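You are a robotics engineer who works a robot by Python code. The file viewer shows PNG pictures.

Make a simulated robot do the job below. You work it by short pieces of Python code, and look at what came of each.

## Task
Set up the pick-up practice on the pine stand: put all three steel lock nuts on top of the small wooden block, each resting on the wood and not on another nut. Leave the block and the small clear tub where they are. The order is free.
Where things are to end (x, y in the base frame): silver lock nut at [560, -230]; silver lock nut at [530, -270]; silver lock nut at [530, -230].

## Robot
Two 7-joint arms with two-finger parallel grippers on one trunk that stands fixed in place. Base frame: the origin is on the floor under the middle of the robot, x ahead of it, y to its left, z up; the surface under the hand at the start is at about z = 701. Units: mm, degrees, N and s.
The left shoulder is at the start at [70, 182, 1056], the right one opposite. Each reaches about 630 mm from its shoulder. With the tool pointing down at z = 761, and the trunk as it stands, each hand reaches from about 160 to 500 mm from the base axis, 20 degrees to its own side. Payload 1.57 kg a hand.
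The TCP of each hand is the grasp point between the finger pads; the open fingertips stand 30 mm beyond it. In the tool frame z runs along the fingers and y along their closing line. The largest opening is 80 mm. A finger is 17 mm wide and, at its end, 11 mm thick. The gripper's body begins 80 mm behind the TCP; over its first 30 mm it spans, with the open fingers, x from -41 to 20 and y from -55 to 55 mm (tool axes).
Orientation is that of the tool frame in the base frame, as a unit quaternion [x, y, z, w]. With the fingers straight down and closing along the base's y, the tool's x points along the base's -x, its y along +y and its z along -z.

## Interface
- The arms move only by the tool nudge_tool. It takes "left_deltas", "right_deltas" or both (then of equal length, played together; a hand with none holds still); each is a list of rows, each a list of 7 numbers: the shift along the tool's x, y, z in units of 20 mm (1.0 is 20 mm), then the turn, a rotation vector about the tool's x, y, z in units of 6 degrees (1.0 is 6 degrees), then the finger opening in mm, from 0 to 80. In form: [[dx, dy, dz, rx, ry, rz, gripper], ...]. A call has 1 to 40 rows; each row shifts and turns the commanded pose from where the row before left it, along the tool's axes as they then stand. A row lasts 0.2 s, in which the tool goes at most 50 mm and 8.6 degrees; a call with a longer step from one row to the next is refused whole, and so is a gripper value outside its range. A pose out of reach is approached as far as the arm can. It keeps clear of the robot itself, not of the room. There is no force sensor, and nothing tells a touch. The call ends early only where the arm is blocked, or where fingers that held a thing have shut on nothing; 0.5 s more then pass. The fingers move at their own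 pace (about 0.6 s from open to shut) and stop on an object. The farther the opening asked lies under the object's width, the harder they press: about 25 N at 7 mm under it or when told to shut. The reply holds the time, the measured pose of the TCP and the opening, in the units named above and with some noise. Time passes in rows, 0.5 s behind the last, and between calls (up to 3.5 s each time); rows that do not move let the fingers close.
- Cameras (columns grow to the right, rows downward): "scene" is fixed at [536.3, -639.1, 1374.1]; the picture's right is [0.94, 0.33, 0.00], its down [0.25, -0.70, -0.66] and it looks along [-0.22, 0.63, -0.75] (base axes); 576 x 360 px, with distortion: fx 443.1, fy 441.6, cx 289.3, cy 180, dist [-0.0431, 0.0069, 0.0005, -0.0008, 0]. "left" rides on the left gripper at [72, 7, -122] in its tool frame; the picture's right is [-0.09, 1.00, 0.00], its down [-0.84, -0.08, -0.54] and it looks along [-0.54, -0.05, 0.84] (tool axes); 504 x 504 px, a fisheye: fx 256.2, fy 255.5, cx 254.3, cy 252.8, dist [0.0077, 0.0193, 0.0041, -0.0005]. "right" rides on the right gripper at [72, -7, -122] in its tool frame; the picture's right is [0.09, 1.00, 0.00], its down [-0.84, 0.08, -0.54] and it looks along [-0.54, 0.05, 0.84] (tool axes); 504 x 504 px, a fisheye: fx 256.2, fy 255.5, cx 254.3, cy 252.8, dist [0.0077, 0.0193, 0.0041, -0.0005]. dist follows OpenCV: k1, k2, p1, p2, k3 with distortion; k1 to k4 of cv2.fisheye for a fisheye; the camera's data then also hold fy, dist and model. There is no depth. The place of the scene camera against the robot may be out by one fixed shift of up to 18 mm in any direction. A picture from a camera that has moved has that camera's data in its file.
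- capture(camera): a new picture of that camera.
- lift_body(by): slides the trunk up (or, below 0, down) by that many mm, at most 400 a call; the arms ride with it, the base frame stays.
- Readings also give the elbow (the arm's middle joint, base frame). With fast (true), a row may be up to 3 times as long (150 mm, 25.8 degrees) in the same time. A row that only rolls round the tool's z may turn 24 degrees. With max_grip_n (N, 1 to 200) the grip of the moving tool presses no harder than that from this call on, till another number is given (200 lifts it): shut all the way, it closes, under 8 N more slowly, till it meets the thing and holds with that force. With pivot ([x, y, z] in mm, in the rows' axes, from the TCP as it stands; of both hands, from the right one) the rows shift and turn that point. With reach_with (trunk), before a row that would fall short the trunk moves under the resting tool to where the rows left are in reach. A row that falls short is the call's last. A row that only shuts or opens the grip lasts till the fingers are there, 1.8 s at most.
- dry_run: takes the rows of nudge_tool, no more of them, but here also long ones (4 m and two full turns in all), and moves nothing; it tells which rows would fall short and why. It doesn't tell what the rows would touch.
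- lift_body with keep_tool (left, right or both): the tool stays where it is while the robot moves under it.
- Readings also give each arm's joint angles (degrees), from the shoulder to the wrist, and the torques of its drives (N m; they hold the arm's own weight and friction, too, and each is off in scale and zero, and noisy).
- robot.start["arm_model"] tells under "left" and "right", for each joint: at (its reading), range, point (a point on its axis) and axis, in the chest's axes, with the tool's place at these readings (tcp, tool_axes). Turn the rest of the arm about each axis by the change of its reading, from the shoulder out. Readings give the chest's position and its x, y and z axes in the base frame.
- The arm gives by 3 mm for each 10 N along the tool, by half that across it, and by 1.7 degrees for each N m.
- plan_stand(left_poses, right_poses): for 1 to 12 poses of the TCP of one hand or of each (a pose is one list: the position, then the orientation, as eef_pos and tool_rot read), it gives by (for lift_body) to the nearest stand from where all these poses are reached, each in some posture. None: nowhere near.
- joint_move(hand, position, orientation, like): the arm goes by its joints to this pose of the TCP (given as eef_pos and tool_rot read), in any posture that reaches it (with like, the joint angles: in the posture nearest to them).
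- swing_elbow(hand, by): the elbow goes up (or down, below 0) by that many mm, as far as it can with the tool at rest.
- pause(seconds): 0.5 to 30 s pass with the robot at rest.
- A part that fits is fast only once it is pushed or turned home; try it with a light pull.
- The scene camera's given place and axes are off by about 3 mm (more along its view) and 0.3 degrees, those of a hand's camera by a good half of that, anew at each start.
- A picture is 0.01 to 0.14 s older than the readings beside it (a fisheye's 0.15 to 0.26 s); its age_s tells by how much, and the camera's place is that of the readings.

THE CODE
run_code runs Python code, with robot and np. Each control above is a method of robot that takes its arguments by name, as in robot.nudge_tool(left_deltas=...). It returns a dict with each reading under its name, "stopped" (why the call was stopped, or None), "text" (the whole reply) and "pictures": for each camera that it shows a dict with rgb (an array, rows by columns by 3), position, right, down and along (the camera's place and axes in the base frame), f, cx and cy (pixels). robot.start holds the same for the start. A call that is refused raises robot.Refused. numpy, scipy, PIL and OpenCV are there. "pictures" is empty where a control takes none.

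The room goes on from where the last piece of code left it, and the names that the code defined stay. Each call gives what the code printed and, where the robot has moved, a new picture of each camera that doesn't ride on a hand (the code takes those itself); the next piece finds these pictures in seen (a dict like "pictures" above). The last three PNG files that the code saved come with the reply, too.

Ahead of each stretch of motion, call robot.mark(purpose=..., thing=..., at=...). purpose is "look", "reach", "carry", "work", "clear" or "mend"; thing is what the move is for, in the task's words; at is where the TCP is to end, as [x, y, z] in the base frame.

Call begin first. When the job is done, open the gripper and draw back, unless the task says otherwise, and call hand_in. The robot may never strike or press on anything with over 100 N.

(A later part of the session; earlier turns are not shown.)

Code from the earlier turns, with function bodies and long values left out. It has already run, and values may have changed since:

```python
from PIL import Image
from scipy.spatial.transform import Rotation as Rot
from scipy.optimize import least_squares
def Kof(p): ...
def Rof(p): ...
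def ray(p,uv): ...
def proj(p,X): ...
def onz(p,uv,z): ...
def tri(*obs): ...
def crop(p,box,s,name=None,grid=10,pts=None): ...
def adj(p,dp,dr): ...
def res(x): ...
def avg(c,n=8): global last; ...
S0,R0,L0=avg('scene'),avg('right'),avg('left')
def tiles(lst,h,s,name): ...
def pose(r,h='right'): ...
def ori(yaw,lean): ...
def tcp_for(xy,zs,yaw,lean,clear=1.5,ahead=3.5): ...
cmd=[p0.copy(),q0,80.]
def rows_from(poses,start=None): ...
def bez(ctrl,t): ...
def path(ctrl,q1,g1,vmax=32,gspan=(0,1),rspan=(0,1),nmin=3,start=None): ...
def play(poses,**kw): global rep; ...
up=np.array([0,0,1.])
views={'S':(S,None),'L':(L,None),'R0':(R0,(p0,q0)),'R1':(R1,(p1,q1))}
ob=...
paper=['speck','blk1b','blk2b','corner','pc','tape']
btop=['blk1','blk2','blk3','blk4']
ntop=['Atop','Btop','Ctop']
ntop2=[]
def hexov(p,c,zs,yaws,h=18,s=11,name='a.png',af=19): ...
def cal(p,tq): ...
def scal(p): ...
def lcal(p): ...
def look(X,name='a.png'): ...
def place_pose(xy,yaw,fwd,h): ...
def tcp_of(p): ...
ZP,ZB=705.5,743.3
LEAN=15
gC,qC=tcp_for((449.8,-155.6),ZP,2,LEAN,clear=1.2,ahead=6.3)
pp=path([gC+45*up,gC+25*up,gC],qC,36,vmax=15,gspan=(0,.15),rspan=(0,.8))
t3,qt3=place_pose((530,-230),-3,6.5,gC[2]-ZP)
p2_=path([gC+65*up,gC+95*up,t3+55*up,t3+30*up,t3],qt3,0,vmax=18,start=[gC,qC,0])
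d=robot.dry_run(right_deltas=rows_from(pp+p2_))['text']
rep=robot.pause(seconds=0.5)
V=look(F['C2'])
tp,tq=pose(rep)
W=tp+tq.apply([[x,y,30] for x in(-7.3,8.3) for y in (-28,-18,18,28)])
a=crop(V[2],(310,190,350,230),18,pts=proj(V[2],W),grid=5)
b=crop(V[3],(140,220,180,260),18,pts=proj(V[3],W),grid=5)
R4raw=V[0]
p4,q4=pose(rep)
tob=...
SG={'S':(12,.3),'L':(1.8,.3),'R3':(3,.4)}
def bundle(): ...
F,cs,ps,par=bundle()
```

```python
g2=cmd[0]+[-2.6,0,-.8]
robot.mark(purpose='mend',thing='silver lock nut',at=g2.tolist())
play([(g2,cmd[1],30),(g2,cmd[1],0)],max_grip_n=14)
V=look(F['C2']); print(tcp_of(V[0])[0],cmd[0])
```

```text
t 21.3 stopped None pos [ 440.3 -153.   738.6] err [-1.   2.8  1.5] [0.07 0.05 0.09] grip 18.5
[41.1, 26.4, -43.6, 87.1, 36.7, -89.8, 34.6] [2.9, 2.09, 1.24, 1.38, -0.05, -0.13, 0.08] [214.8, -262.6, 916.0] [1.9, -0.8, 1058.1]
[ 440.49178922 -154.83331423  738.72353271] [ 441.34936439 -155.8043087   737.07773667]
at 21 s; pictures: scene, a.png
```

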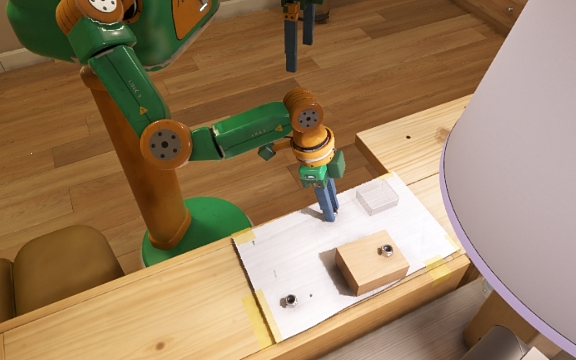

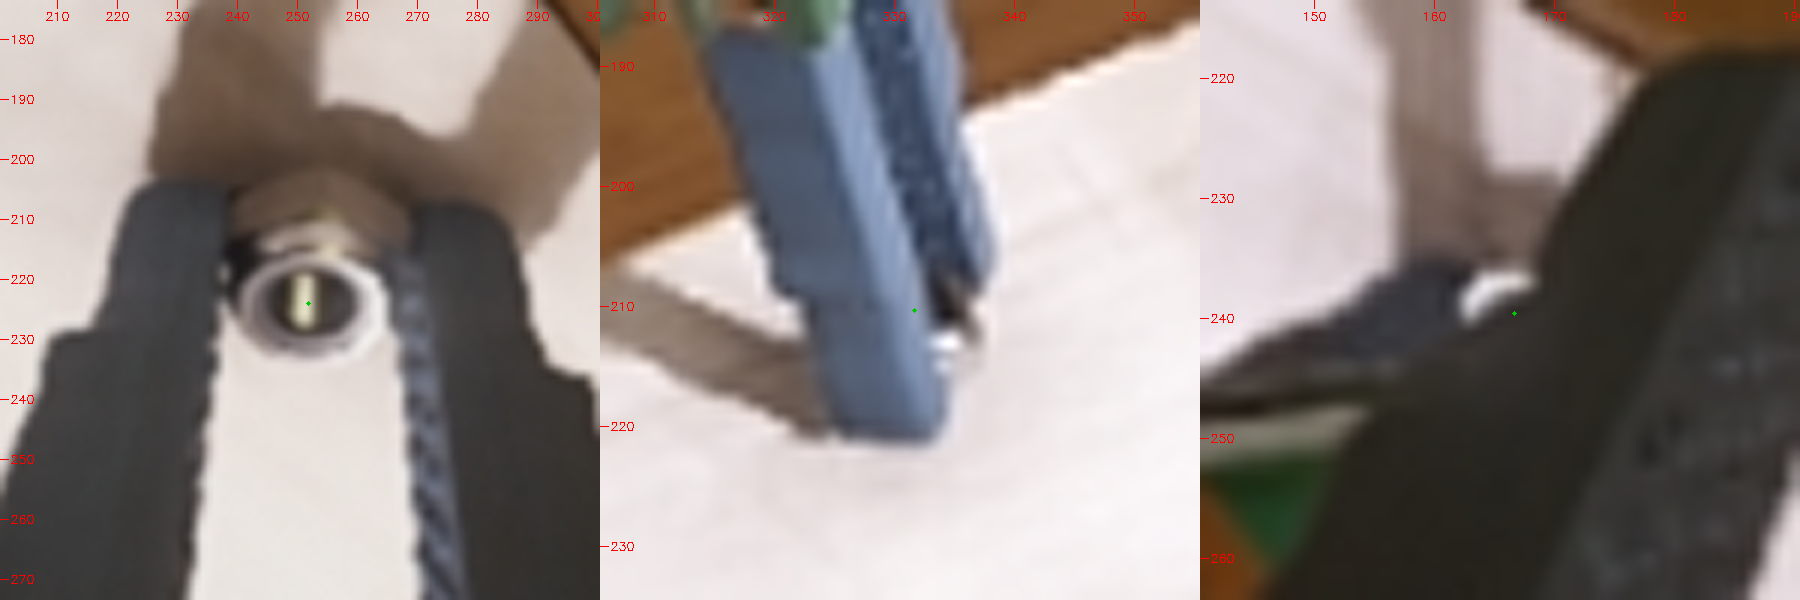

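```python
OFF=np.array([-.8,1.5,0])   # measured minus my commanded, since the stop
t3,qt3=place_pose((529.5,-230),-3,6.6,0); t3[2]=cmd[0][2]+37.3; t3-=OFF
pp=path([cmd[0]+60*up,cmd[0]+90*up,t3+45*up,t3+30*up,t3],qt3,0,vmax=18)
print([p[0].round().tolist() for p in pp]); d=robot.dry_run(right_deltas=rows_from(pp))['text']; print(d)
if 'every row' in d:
    robot.mark(purpose='carry',thing='silver lock nut',at=t3.tolist())
    play(pp)
    V=look(np.array([530,-230,ZB+11.6])); print(tcp_of(V[0])[0],cmd[0])
```

```text
[[441.0, -156.0, 739.0], [441.0, -156.0, 745.0], [442.0, -156.0, 754.0], [442.0, -157.0, 766.0], [445.0, -159.0, 780.0], [450.0, -164.0, 793.0], [460.0, -173.0, 804.0], [472.0, -184.0, 810.0], [485.0, -195.0, 812.0], [497.0, -207.0, 811.0], [508.0, -217.0, 808.0], [517.0, -225.0, 801.0], [522.0, -230.0, 791.0], [524.0, -231.0, 782.0], [524.0, -231.0, 776.0], [524.0, -231.0, 774.0]]
every row is in reach
t 24.8 stopped None pos [ 523.9 -230.4  777. ] err [0.2 0.8 2.6] [ 0.02 -0.06  0.23] grip 18.5
[63.6, 19.6, -39.4, 41.7, 40.5, -80.1, 11.4] [4.11, 0.16, 0.27, 1.22, 0.22, -0.14, 0.01] [265.6, -240.5, 977.7] [0.9, 0.0, 1057.7]
[ 523.72007458 -230.11839727  776.65652648] [ 523.70904507 -231.15458269  774.37773667]
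at 25 s; pictures: scene, a.png
```

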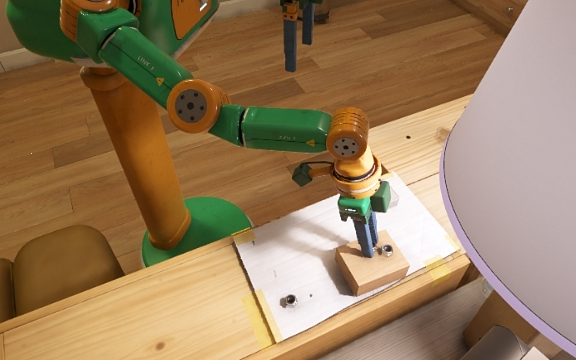

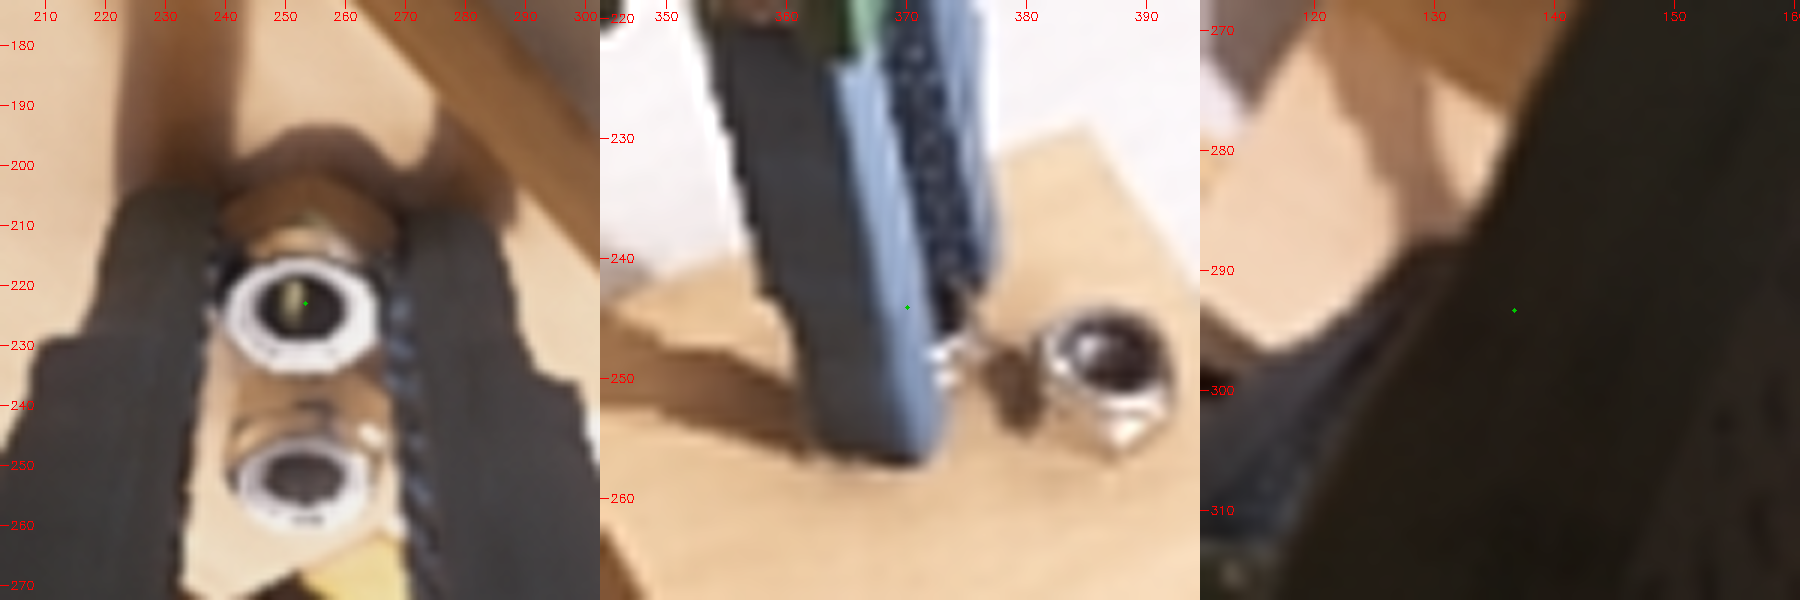

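```python
LEAN=16
yb=12; fB=np.array([np.cos(np.radians(yb)),np.sin(np.radians(yb)),0])
gB=np.array([434.1,-345.4,737.0])-6.5*fB; qB=ori(yb,LEAN)
st=[cmd[0],cmd[1],34]
pp=path([cmd[0]+55*up-[6,0,0],cmd[0]+60*up-[12,10,0],gB+85*up,gB+45*up,gB],qB,34,vmax=23,start=st,rspan=(.15,.85))
t2,qt2=place_pose((530,-270),-4,7.2,0); t2[2]=gB[2]+37.6; t2-=OFF
p2_=path([gB+60*up,gB+90*up,t2+45*up,t2+30*up,t2],qt2,0,vmax=19,start=[gB,qB,0],rspan=(.15,.85))
print([p[0].round().tolist() for p in pp]); d=robot.dry_run(right_deltas=rows_from(pp+p2_))['text']; print(d)
if 'every row' in d:
    robot.mark(purpose='clear',thing='silver lock nut',at=cmd[0].tolist())
    play([tuple(st)])
    V=look(np.array([530,-230,ZB+11.6]),'b.png')
    if rep['right_gripper_width']>30:
        robot.mark(purpose='reach',thing='silver lock nut',at=gB.tolist())
        play(pp)
        V=look(F['Btop']); print(tcp_of(V[0])[0],cmd[0])
```

```text
[[523.0, -231.0, 777.0], [522.0, -231.0, 785.0], [520.0, -233.0, 798.0], [514.0, -239.0, 811.0], [503.0, -252.0, 819.0], [490.0, -269.0, 821.0], [476.0, -286.0, 818.0], [462.0, -303.0, 812.0], [449.0, -319.0, 804.0], [439.0, -333.0, 791.0], [432.0, -342.0, 776.0], [429.0, -346.0, 761.0], [428.0, -347.0, 748.0], [428.0, -347.0, 740.0], [428.0, -347.0, 737.0]]
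every row is in reach
t 25.3 stopped None pos [ 524.9 -229.7  776.8] err [1.2 1.5 2.4] [ 0.12 -0.06  0.36] grip 33.7
[63.5, 19.6, -39.4, 42.1, 40.4, -80.2, 11.6] [3.92, 1.82, 0.6, 1.29, -0.28, 0.02, 0.02] [265.6, -240.5, 977.7] [1.4, 0.3, 1057.5]
t 28.6 stopped None pos [ 426.2 -345.5  739.3] err [-1.5  1.3  2.3] [ 0.17  0.07 -0.04] grip 33.5
[33.8, 51.6, -27.8, 72.4, 59.6, -75.6, -10.1] [3.37, 3.68, 1.5, 1.92, 0.04, 0.08, 0.09] [166.8, -345.0, 950.2] [2.1, -0.0, 1057.4]
[ 427.11540859 -345.65214965  738.38950649] [ 427.7420406  -346.75142599  737.        ]
at 29 s; pictures: scene, b.png, a.png
```

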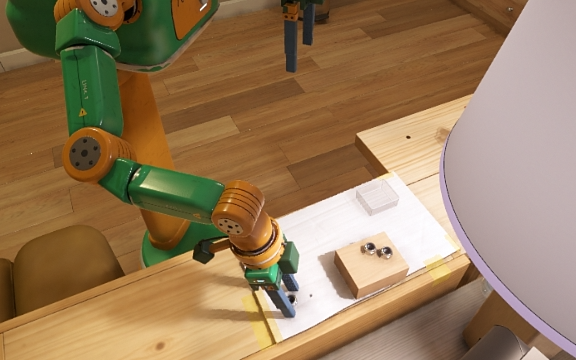

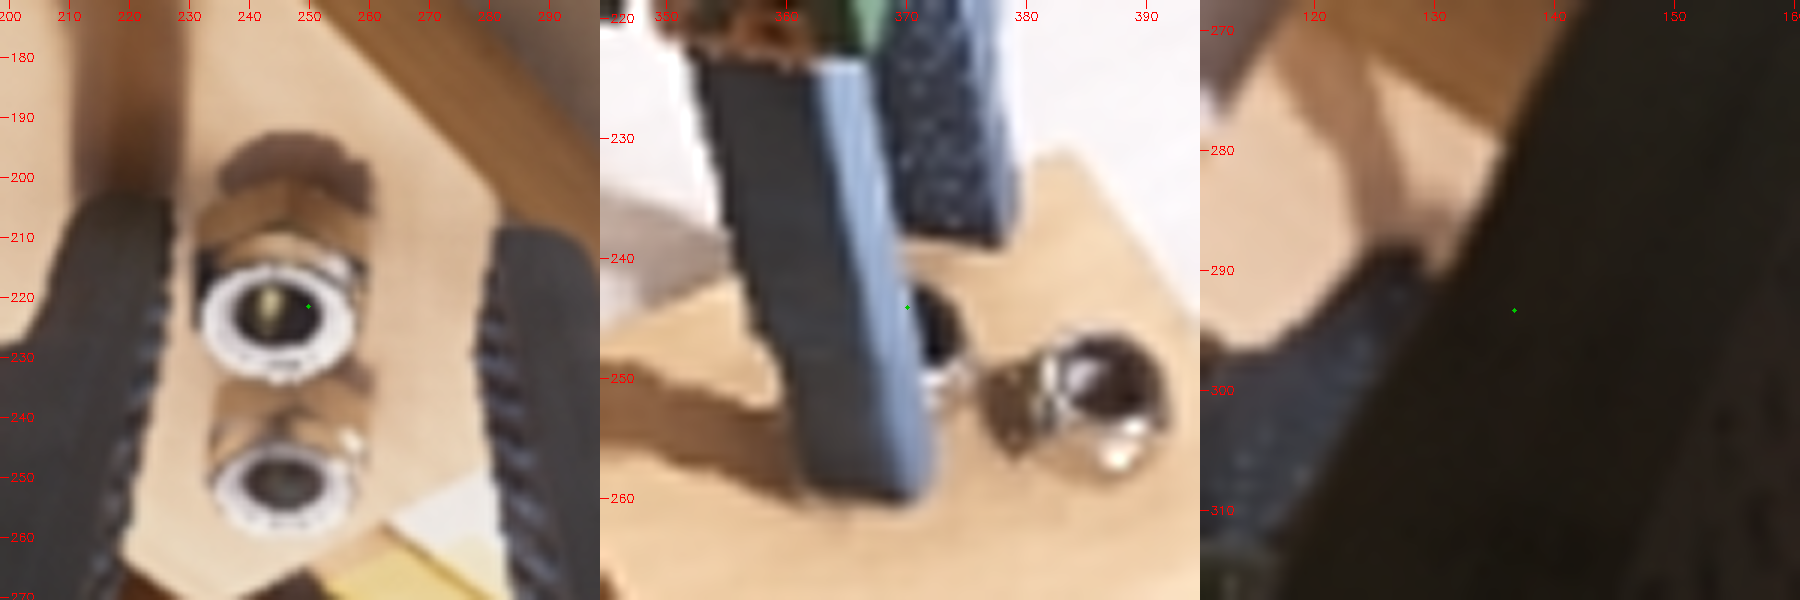

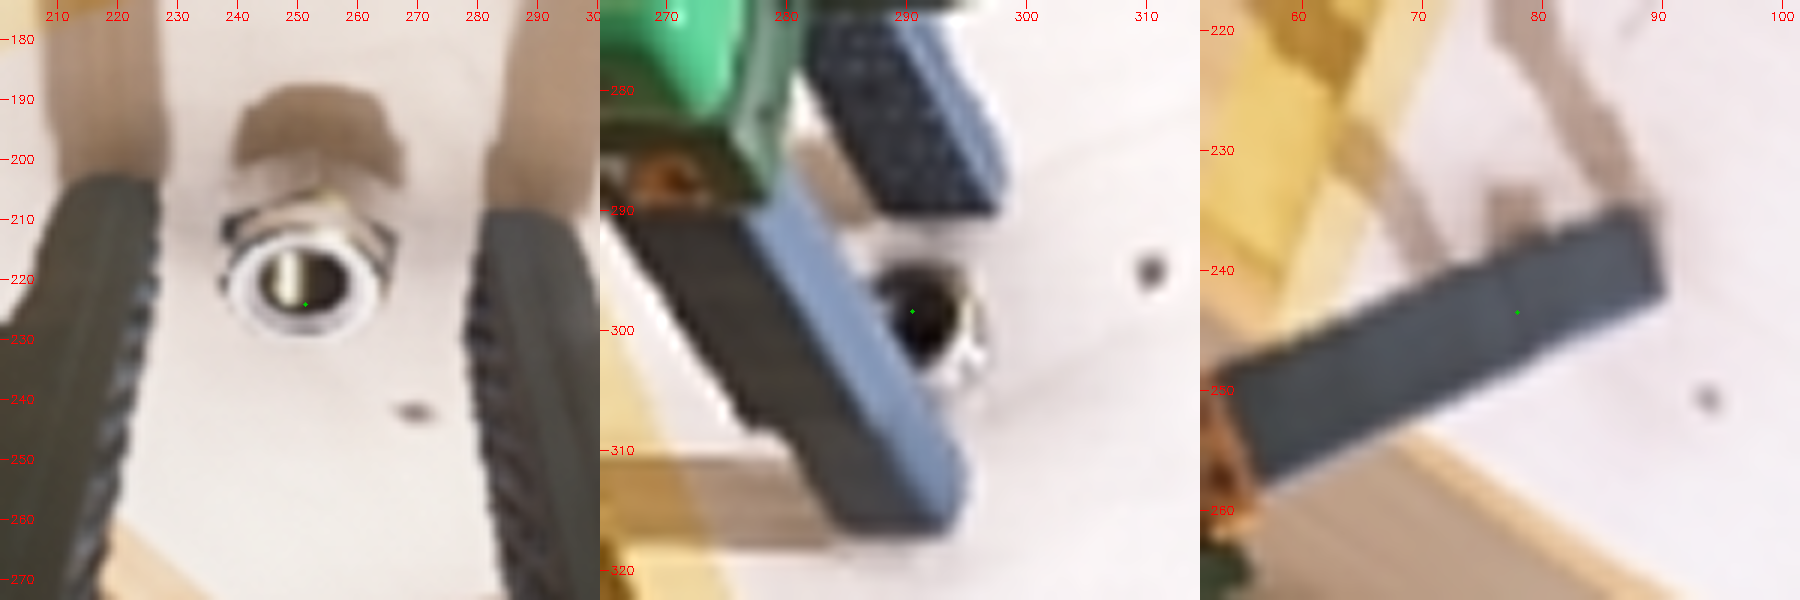

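```python
crop(V[2],(320,215,420,305),10,'a.png',pts=proj(V[2],[F[k] for k in btop]))
dif=np.abs(V[2]['rgb'].astype(int)-S0['rgb']).clip(0,85)*3
crop({'rgb':dif.astype(np.uint8)},(220,160,470,350),4,'b.png')
am=robot.start['arm_model']['right']
def fk(j):
    pts=[np.array(p,float) for p in am['point']]+[np.array(am['tcp'],float)]; ax=[np.array(a,float) for a in am['axis']]
    for i in range(7):
        R_=Rot.from_rotvec(ax[i]/np.linalg.norm(ax[i])*np.radians(j[i]-am['at'][i]))
        for k in range(i+1,8): pts[k]=pts[i]+R_.apply(pts[k]-pts[i])
        for k in range(i+1,7): ax[k]=R_.apply(ax[k])
    return np.array(pts)/1000,np.array(ax)
D=[('start',[9.8,116.9,5.3,97.1,118.8,-101.1,9.0],[1.89,5.61,2.14,-0.56,.04,.03]),
('preA',[0.1,69.3,-22.5,139.3,38.4,-81.3,64.3],[2.38,3.37,1.69,1.85,-.42,.11]),
('A',[1.1,60.2,-28.3,131.2,29.1,-81.4,64.6],[1.84,3.73,1.75,1.74,-.13,.31]),
('preT1',[61.2,20.5,-39.8,48.5,35.5,-74.8,21.2],[5.86,1.51,1.37,2.55,-.05,.22]),
('C',[36.3,26.8,-46.6,95.6,25.1,-87.0,50.3],[4.72,.97,1.84,2.28,-.44,.23]),
('slip',[47.6,28.5,-39.7,97.6,34.4,-99.6,44.7],[4.64,.37,1.64,2.18,-.33,.25]),
('T1',[60.1,20.1,-40.0,47.7,35.1,-73.0,21.2],[5.35,1.38,1.12,2.35,.08,.14]),
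('T1open',[60.3,20.0,-39.9,47.0,35.2,-72.8,20.9],[5.45,.38,.94,2.07,.02,.19]),
('C2',[41.5,26.0,-43.7,86.2,36.6,-89.6,34.3],[4.38,1.28,1.64,2.31,.06,.06]),
('C2g',[41.1,26.4,-43.6,87.1,36.7,-89.8,34.6],[2.9,2.09,1.24,1.38,-.05,-.13]),
('T3',[63.6,19.6,-39.4,41.7,40.5,-80.1,11.4],[4.11,.16,.27,1.22,.22,-.14]),
('B',[33.8,51.6,-27.8,72.4,59.6,-75.6,-10.1],[3.37,3.68,1.5,1.92,.04,.08])]
def col(pts,ax,X,n): return np.array([np.cross(ax[i],X-pts[i])[2] if i<n else 0 for i in range(6)])
def des(j):
    pts,ax=fk(j); tip=pts[7]+(pts[7]-pts[5])/7
    return np.c_[col(pts,ax,pts[3],3),col(pts,ax,pts[5],5),col(pts,ax,pts[7],6)],col(pts,ax,tip,6)
w=1/np.array([.45,.45,.15,.15,.15,.1])
m=np.linalg.lstsq(np.vstack([des(j)[0]*w[:,None] for _,j,t in D[:6]]),np.concatenate([np.array(t)*w for _,j,t in D[:6]]),rcond=None)[0]
def upforce(j,t):
    A,b=des(j); r=(A@m-np.array(t[:6]))*w; b=b*w; return round(float(r@b/(b@b)),1)
for n,j,t in D: print(n,upforce(j,t))
```

```text
start 0.9
preA 0.3
A 0.6
preT1 -0.6
C -0.6
slip 0.1
T1 0.5
T1open 1.1
C2 0.1
C2g 3.7
T3 5.0
B 1.6
at 29 s; pictures: a.png, b.png
```

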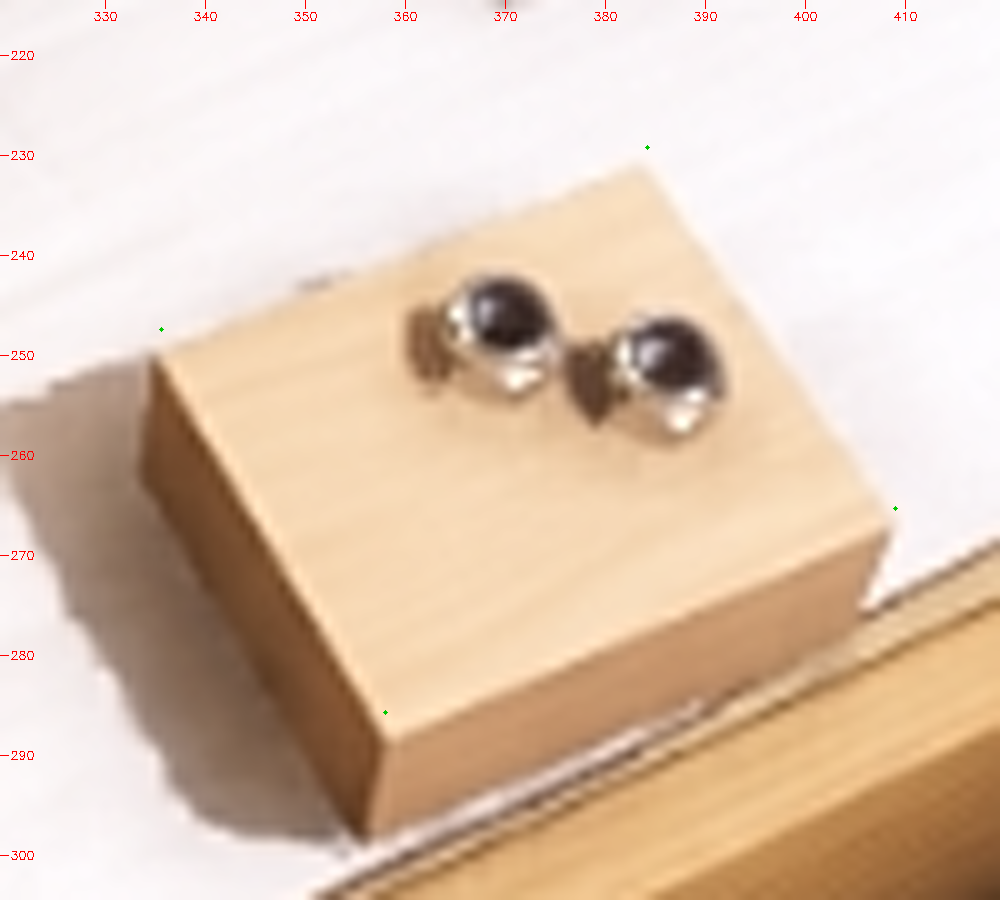

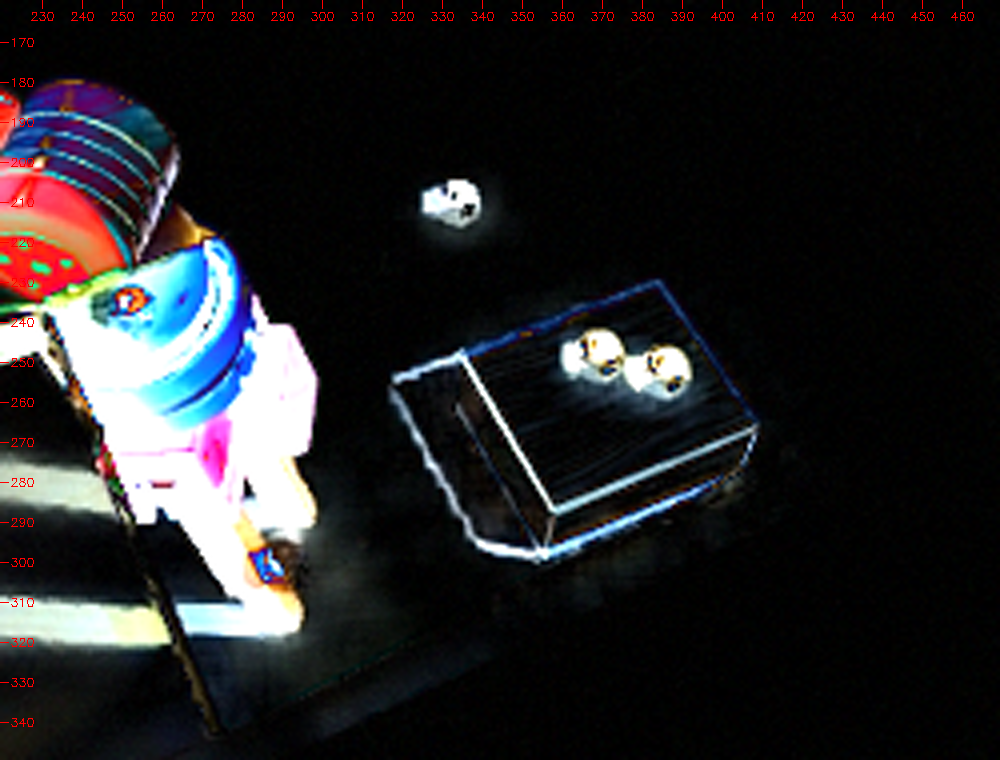

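```python
for k,uv in {'blk1':(334.7,249.3),'blk2':(358,288.5),'blk3':(383.5,230.7),'blk4':(408.6,267.2)}.items(): print(k,(onz(V[2],uv,743.5)-onz(V[2],ob[k]['S'],743.5)).round(1))
print(onz(V[2],(370.2,246),755.1),onz(V[2],(386.7,250.2),755.1))
g2=cmd[0]-1.2*fB+[0,-.6,1.4]
robot.mark(purpose='reach',thing='silver lock nut',at=g2.tolist())
play([(g2,cmd[1],30),(g2,cmd[1],0)])
print('F',upforce(rep['right_joint angles'],rep['right_joint torques']))
V=look(F['Btop']); print(tcp_of(V[0])[0],cmd[0])
```

```text
blk1 [ 0.7 -4.5 -0. ]
blk2 [ 1.  -4.1  0. ]
blk3 [-1.1 -3.   0. ]
blk4 [ 0.7 -3.   0. ]
[ 530.94608789 -233.59553875  755.1       ] [ 557.70656529 -232.73580306  755.1       ]
t 30.3 stopped None pos [ 425.5 -347.2  739.9] err [-1.1  0.4  1.5] [0.14 0.18 0.08] grip 18.5
[33.7, 51.8, -27.8, 72.8, 59.6, -75.8, -9.9] [3.22, 4.66, 1.72, 1.7, 0.05, 0.08, -0.01] [166.2, -347.3, 951.8] [2.1, -0.4, 1057.4]
F 1.4
[ 425.93208464 -346.58377543  737.93440611] [ 426.56826347 -347.60092002  738.4       ]
at 30 s; pictures: scene, a.png
```

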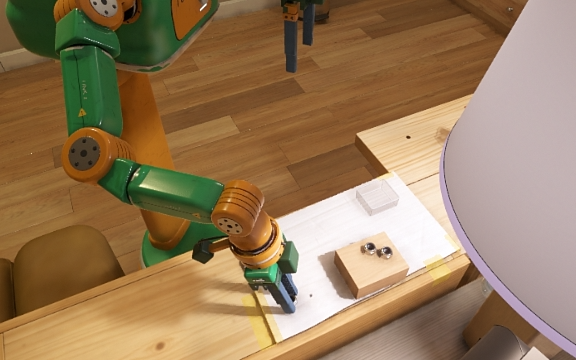

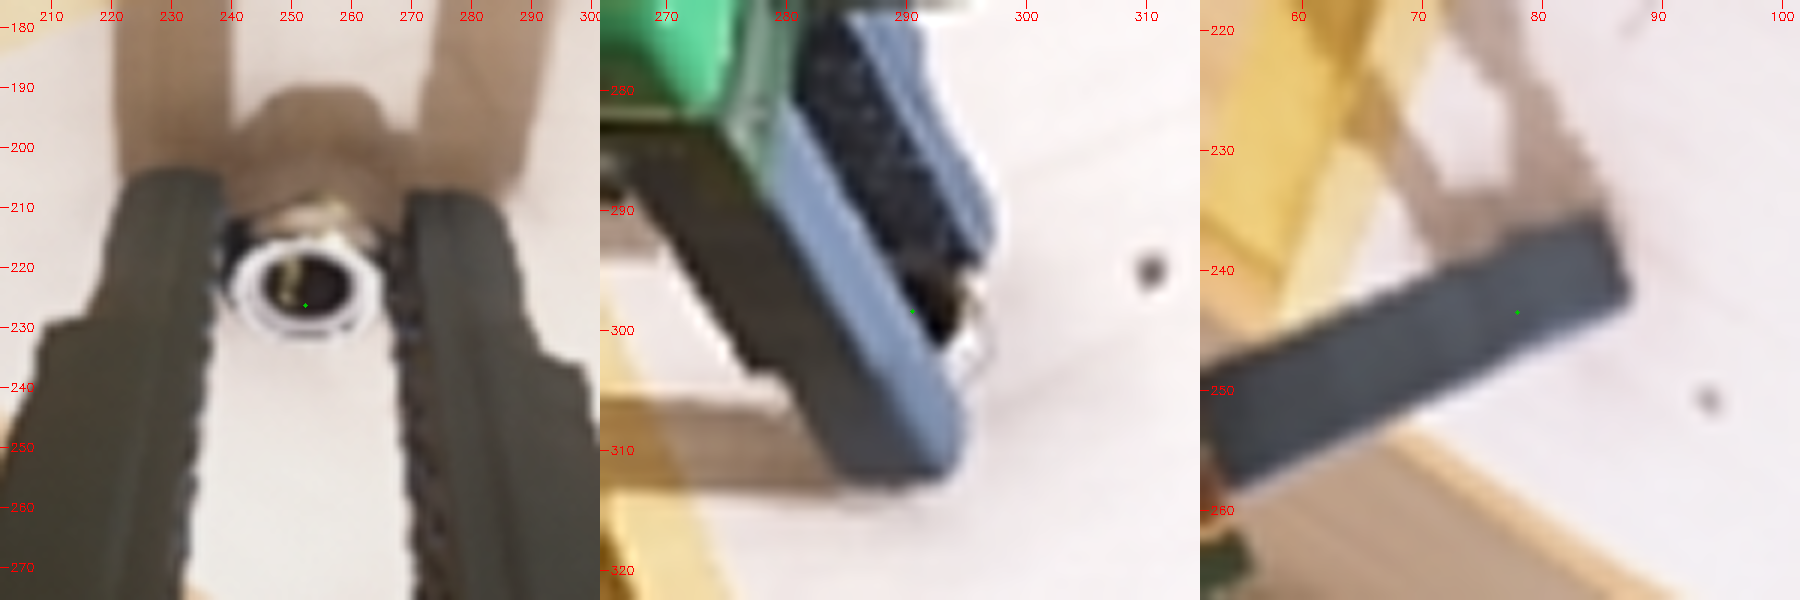

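```python
t2,qt2=place_pose((530,-272.5),-3,7.2,0); t2[2]=776.8; t2-=np.array([-.3,1.1,0])
pp=path([cmd[0]+60*up,cmd[0]+90*up,t2+45*up,t2+30*up,t2],qt2,0,vmax=18,rspan=(.15,.85))
print([p[0].round().tolist() for p in pp]); d=robot.dry_run(right_deltas=rows_from(pp))['text']; print(d)
if 'every row' in d:
    robot.mark(purpose='carry',thing='silver lock nut',at=t2.tolist())
    play(pp); print('F',upforce(rep['right_joint angles'],rep['right_joint torques']))
    V=look(np.array([530,-272.5,755.1])); print(tcp_of(V[0])[0],cmd[0])
    crop(V[1],(190,160,340,280),7,'b.png')
```

```text
[[427.0, -348.0, 740.0], [427.0, -348.0, 746.0], [427.0, -347.0, 754.0], [427.0, -347.0, 766.0], [430.0, -345.0, 779.0], [435.0, -341.0, 792.0], [445.0, -334.0, 803.0], [457.0, -324.0, 810.0], [470.0, -314.0, 813.0], [483.0, -304.0, 814.0], [496.0, -294.0, 813.0], [508.0, -285.0, 809.0], [517.0, -278.0, 802.0], [522.0, -274.0, 793.0], [523.0, -273.0, 784.0], [523.0, -273.0, 779.0], [523.0, -273.0, 777.0]]
every row is in reach
t 34.1 stopped None pos [ 524.5 -273.   776.6] err [ 1.4  0.2 -0.2] [-0.05  0.02  0.1 ] grip 18.5
[63.5, 24.5, -37.5, 39.8, 42.4, -78.1, 5.1] [5.02, 1.49, 1.0, 1.9, -0.14, 0.15, 0.0] [261.0, -260.0, 982.4] [3.1, -1.1, 1057.2]
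F 1.2
[ 523.80789159 -271.55915229  777.30418601] [ 523.10986735 -273.22318112  776.8       ]
at 34 s; pictures: scene, a.png, b.png
```

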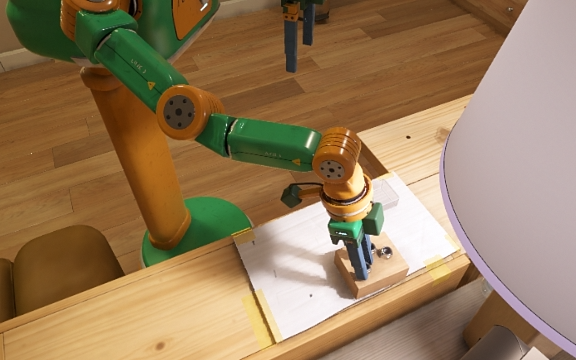

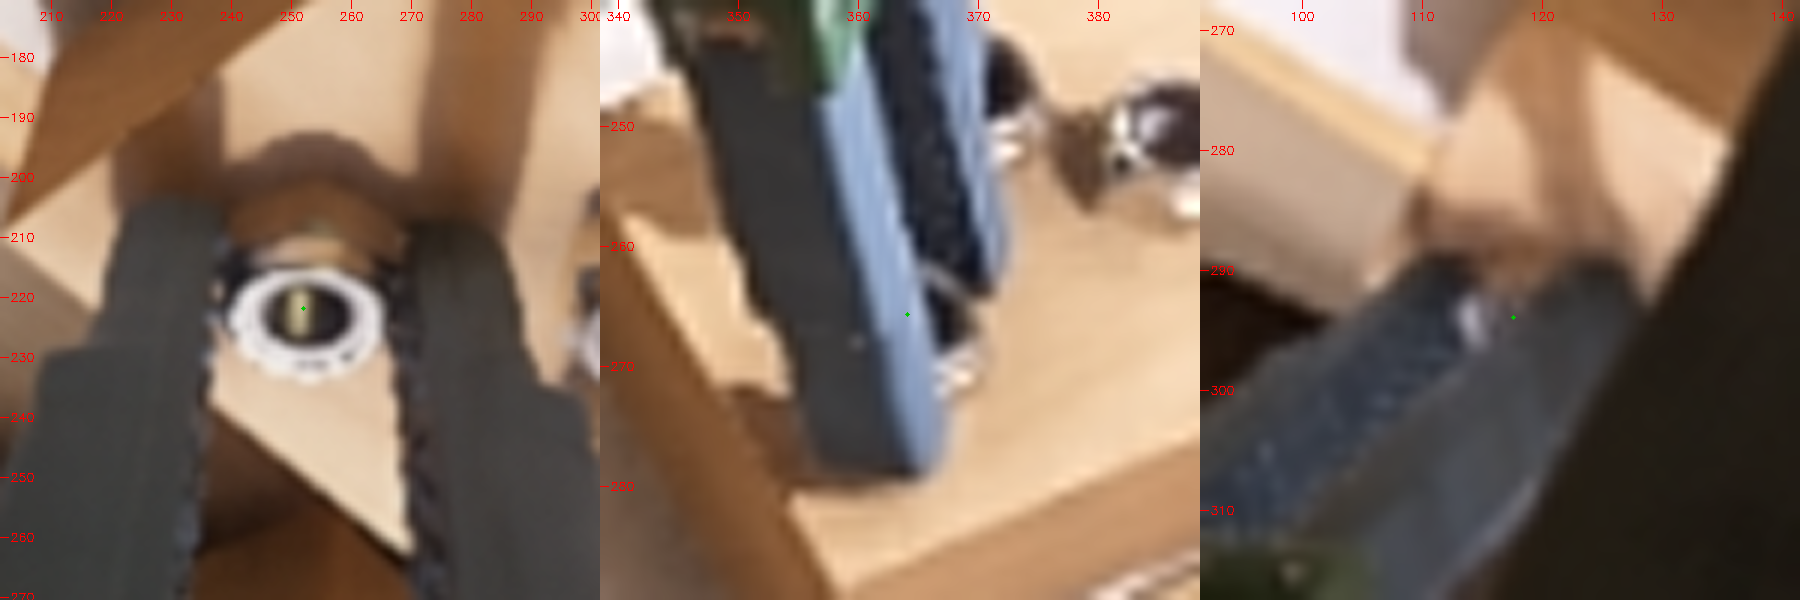

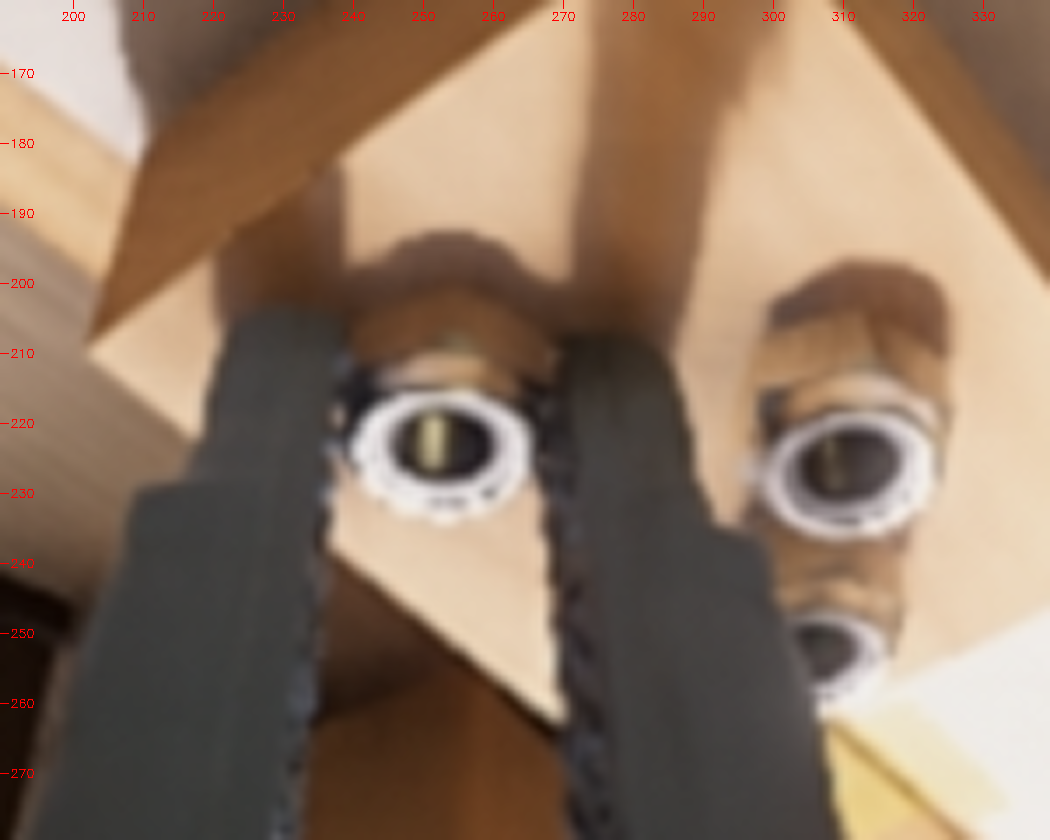

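```python
end=np.array([425,-278,870.])
robot.mark(purpose='clear',thing='silver lock nut',at=end.tolist())
a=cmd[0]+[0,-.3,.6]
play([(a,cmd[1],25)])
V=look(np.array([530,-272.5,755.1]),'b.png')
if rep['right_gripper_width']>23:
    pp=path([cmd[0]+45*up-[5,0,0],cmd[0]+80*up-[30,0,0],end],cmd[1],60,vmax=22,gspan=(.35,1))
    d=robot.dry_run(right_deltas=rows_from(pp))['text']; print(d)
    if 'every row' in d:
        play(pp)
        V=look(np.array([540,-245,755.1]),'c.png')
        crop(V[2],(310,170,430,305),8,'a.png',pts=proj(V[2],[F[k] for k in btop+['tub1','tub2']]+[[560,-230,755],[530,-230,755],[530,-270,755]]))
```

```text
t 35.3 stopped None pos [ 521.6 -272.8  776.8] err [-1.5  0.7 -0.6] [-0.05  0.13  0.1 ] grip 24.5
[62.9, 25.0, -37.4, 41.5, 42.4, -78.8, 5.8] [5.72, 1.87, 0.95, 2.39, 0.01, 0.2, 0.04] [260.5, -262.2, 982.6] [3.3, -1.3, 1057.1]
every row is in reach
t 38.5 stopped None pos [ 424.4 -276.8  870.1] err [-0.6  1.2  0.1] [-0.03  0.49 -0.01] grip 58.4
[53.4, 51.4, -32.9, 98.2, 60.6, -104.7, 30.1] [4.73, 2.12, 1.99, 1.36, -0.17, 0.17, 0.03] [199.8, -345.0, 985.6] [2.8, -1.5, 1056.8]
at 39 s; pictures: scene, b.png, c.png, a.png
```

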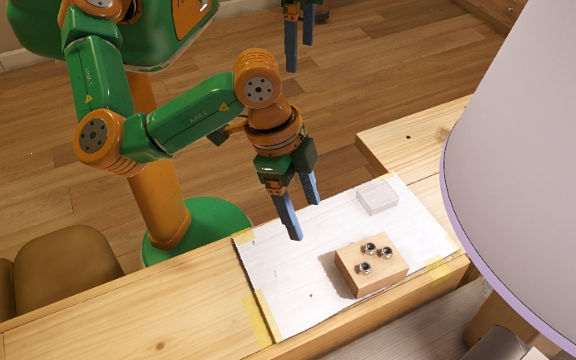

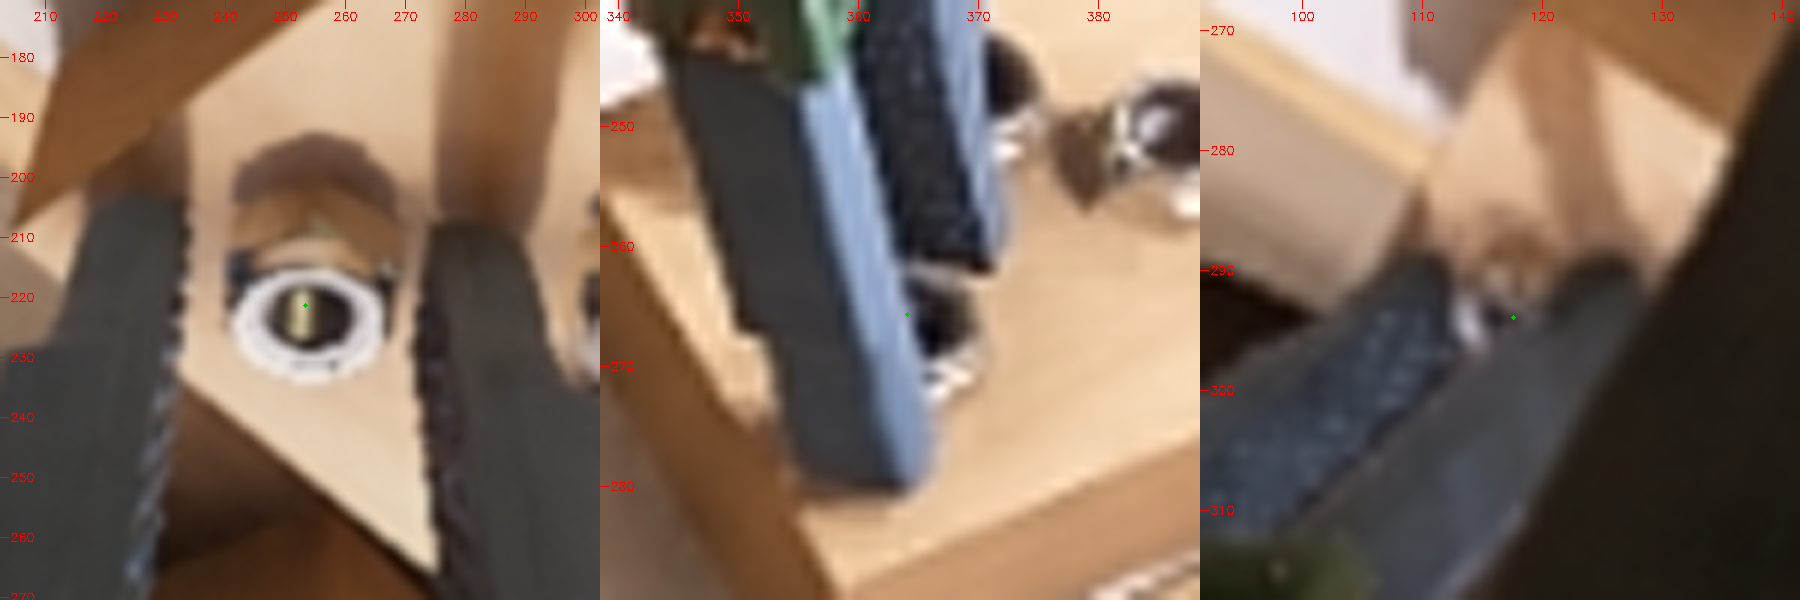

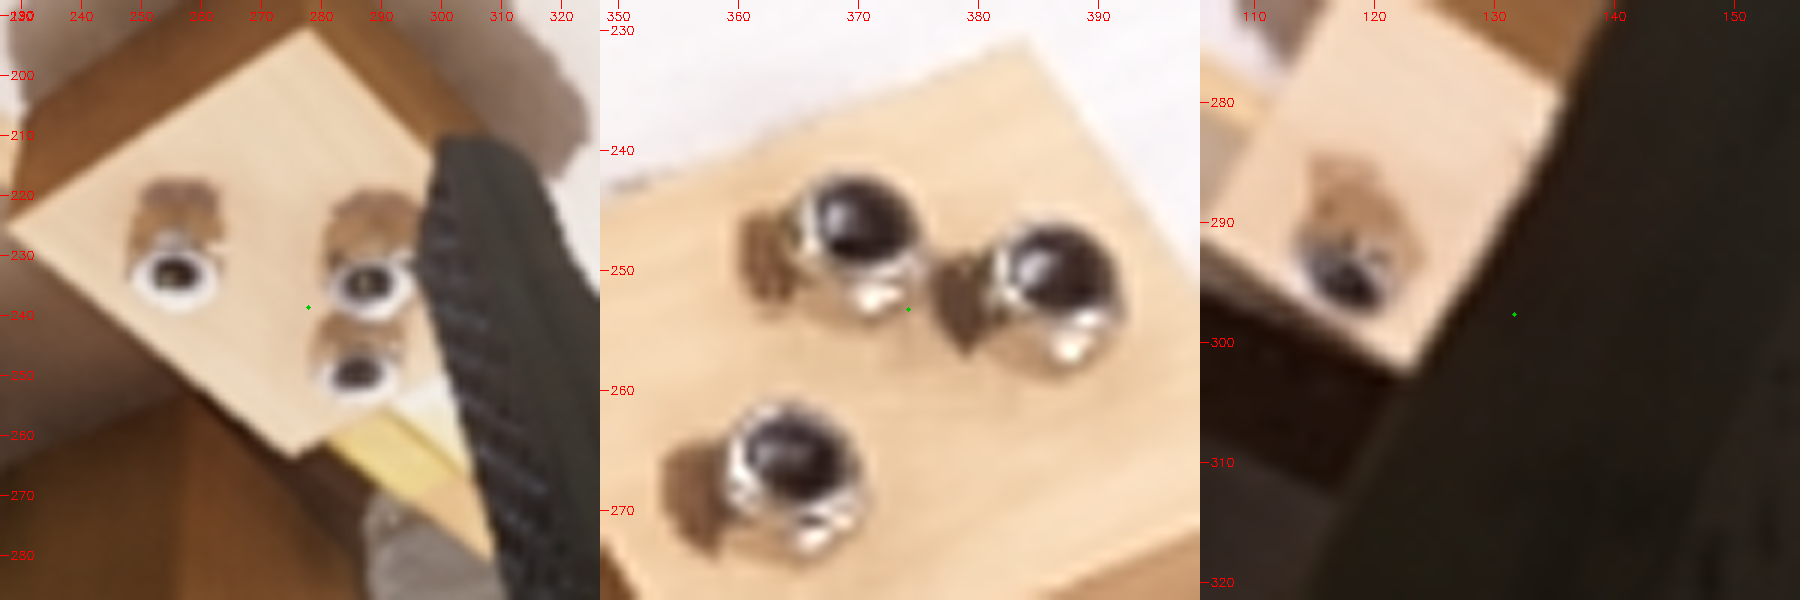

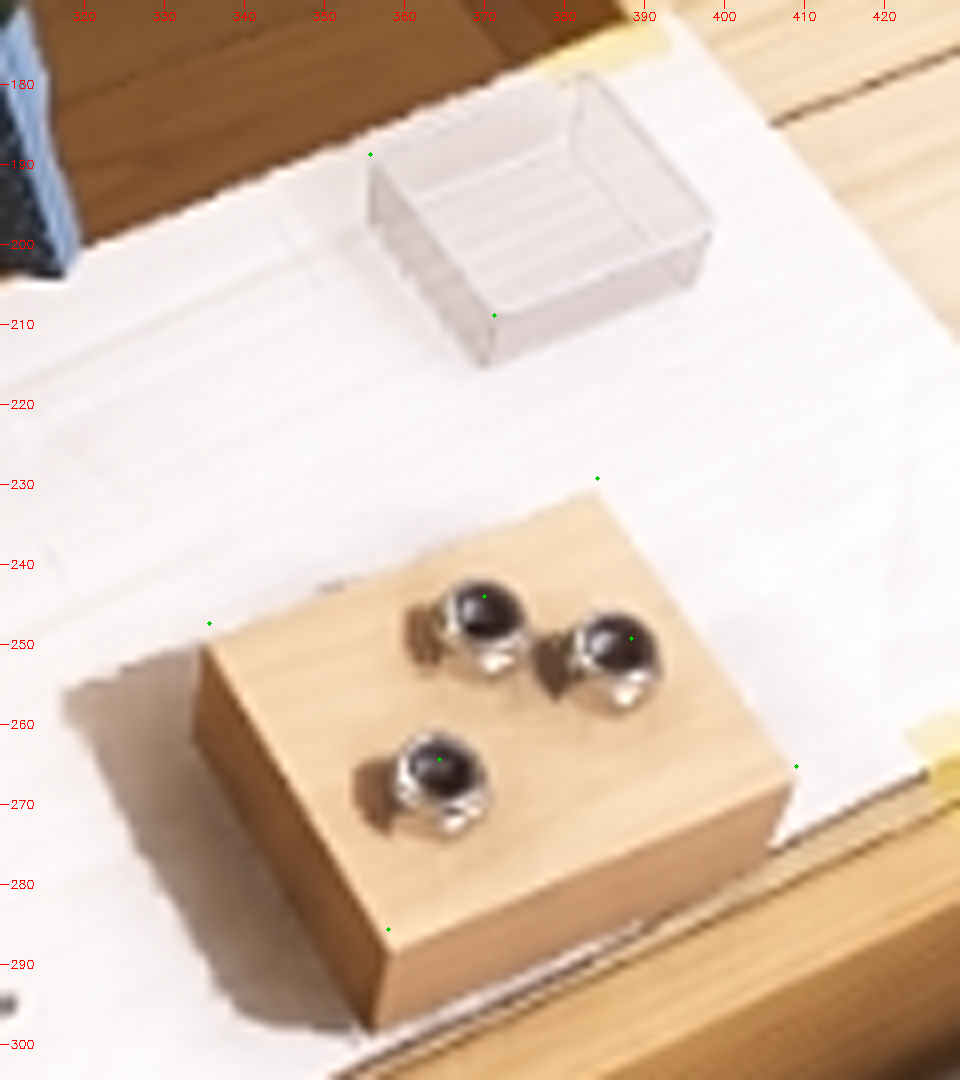

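```python
for s,r in [((386.7,250.2),(286,249.7)),((370.2,246),(287.7,234.8)),((364.7,265.7),(255.7,233.1))]: print(tri((V[2],s),(V[1],r)))
```

```text
(array([ 557.7, -233.1,  755.8]), [0.1, 0.1])
(array([ 531. , -234.5,  756.6]), [0.1, 0.1])
(array([ 531.1, -272.2,  755.9]), [0.5, 0.5])
at 39 s; pictures: none, as the robot has not moved
```

Request:
hand_in()

```text
Handed in.
```

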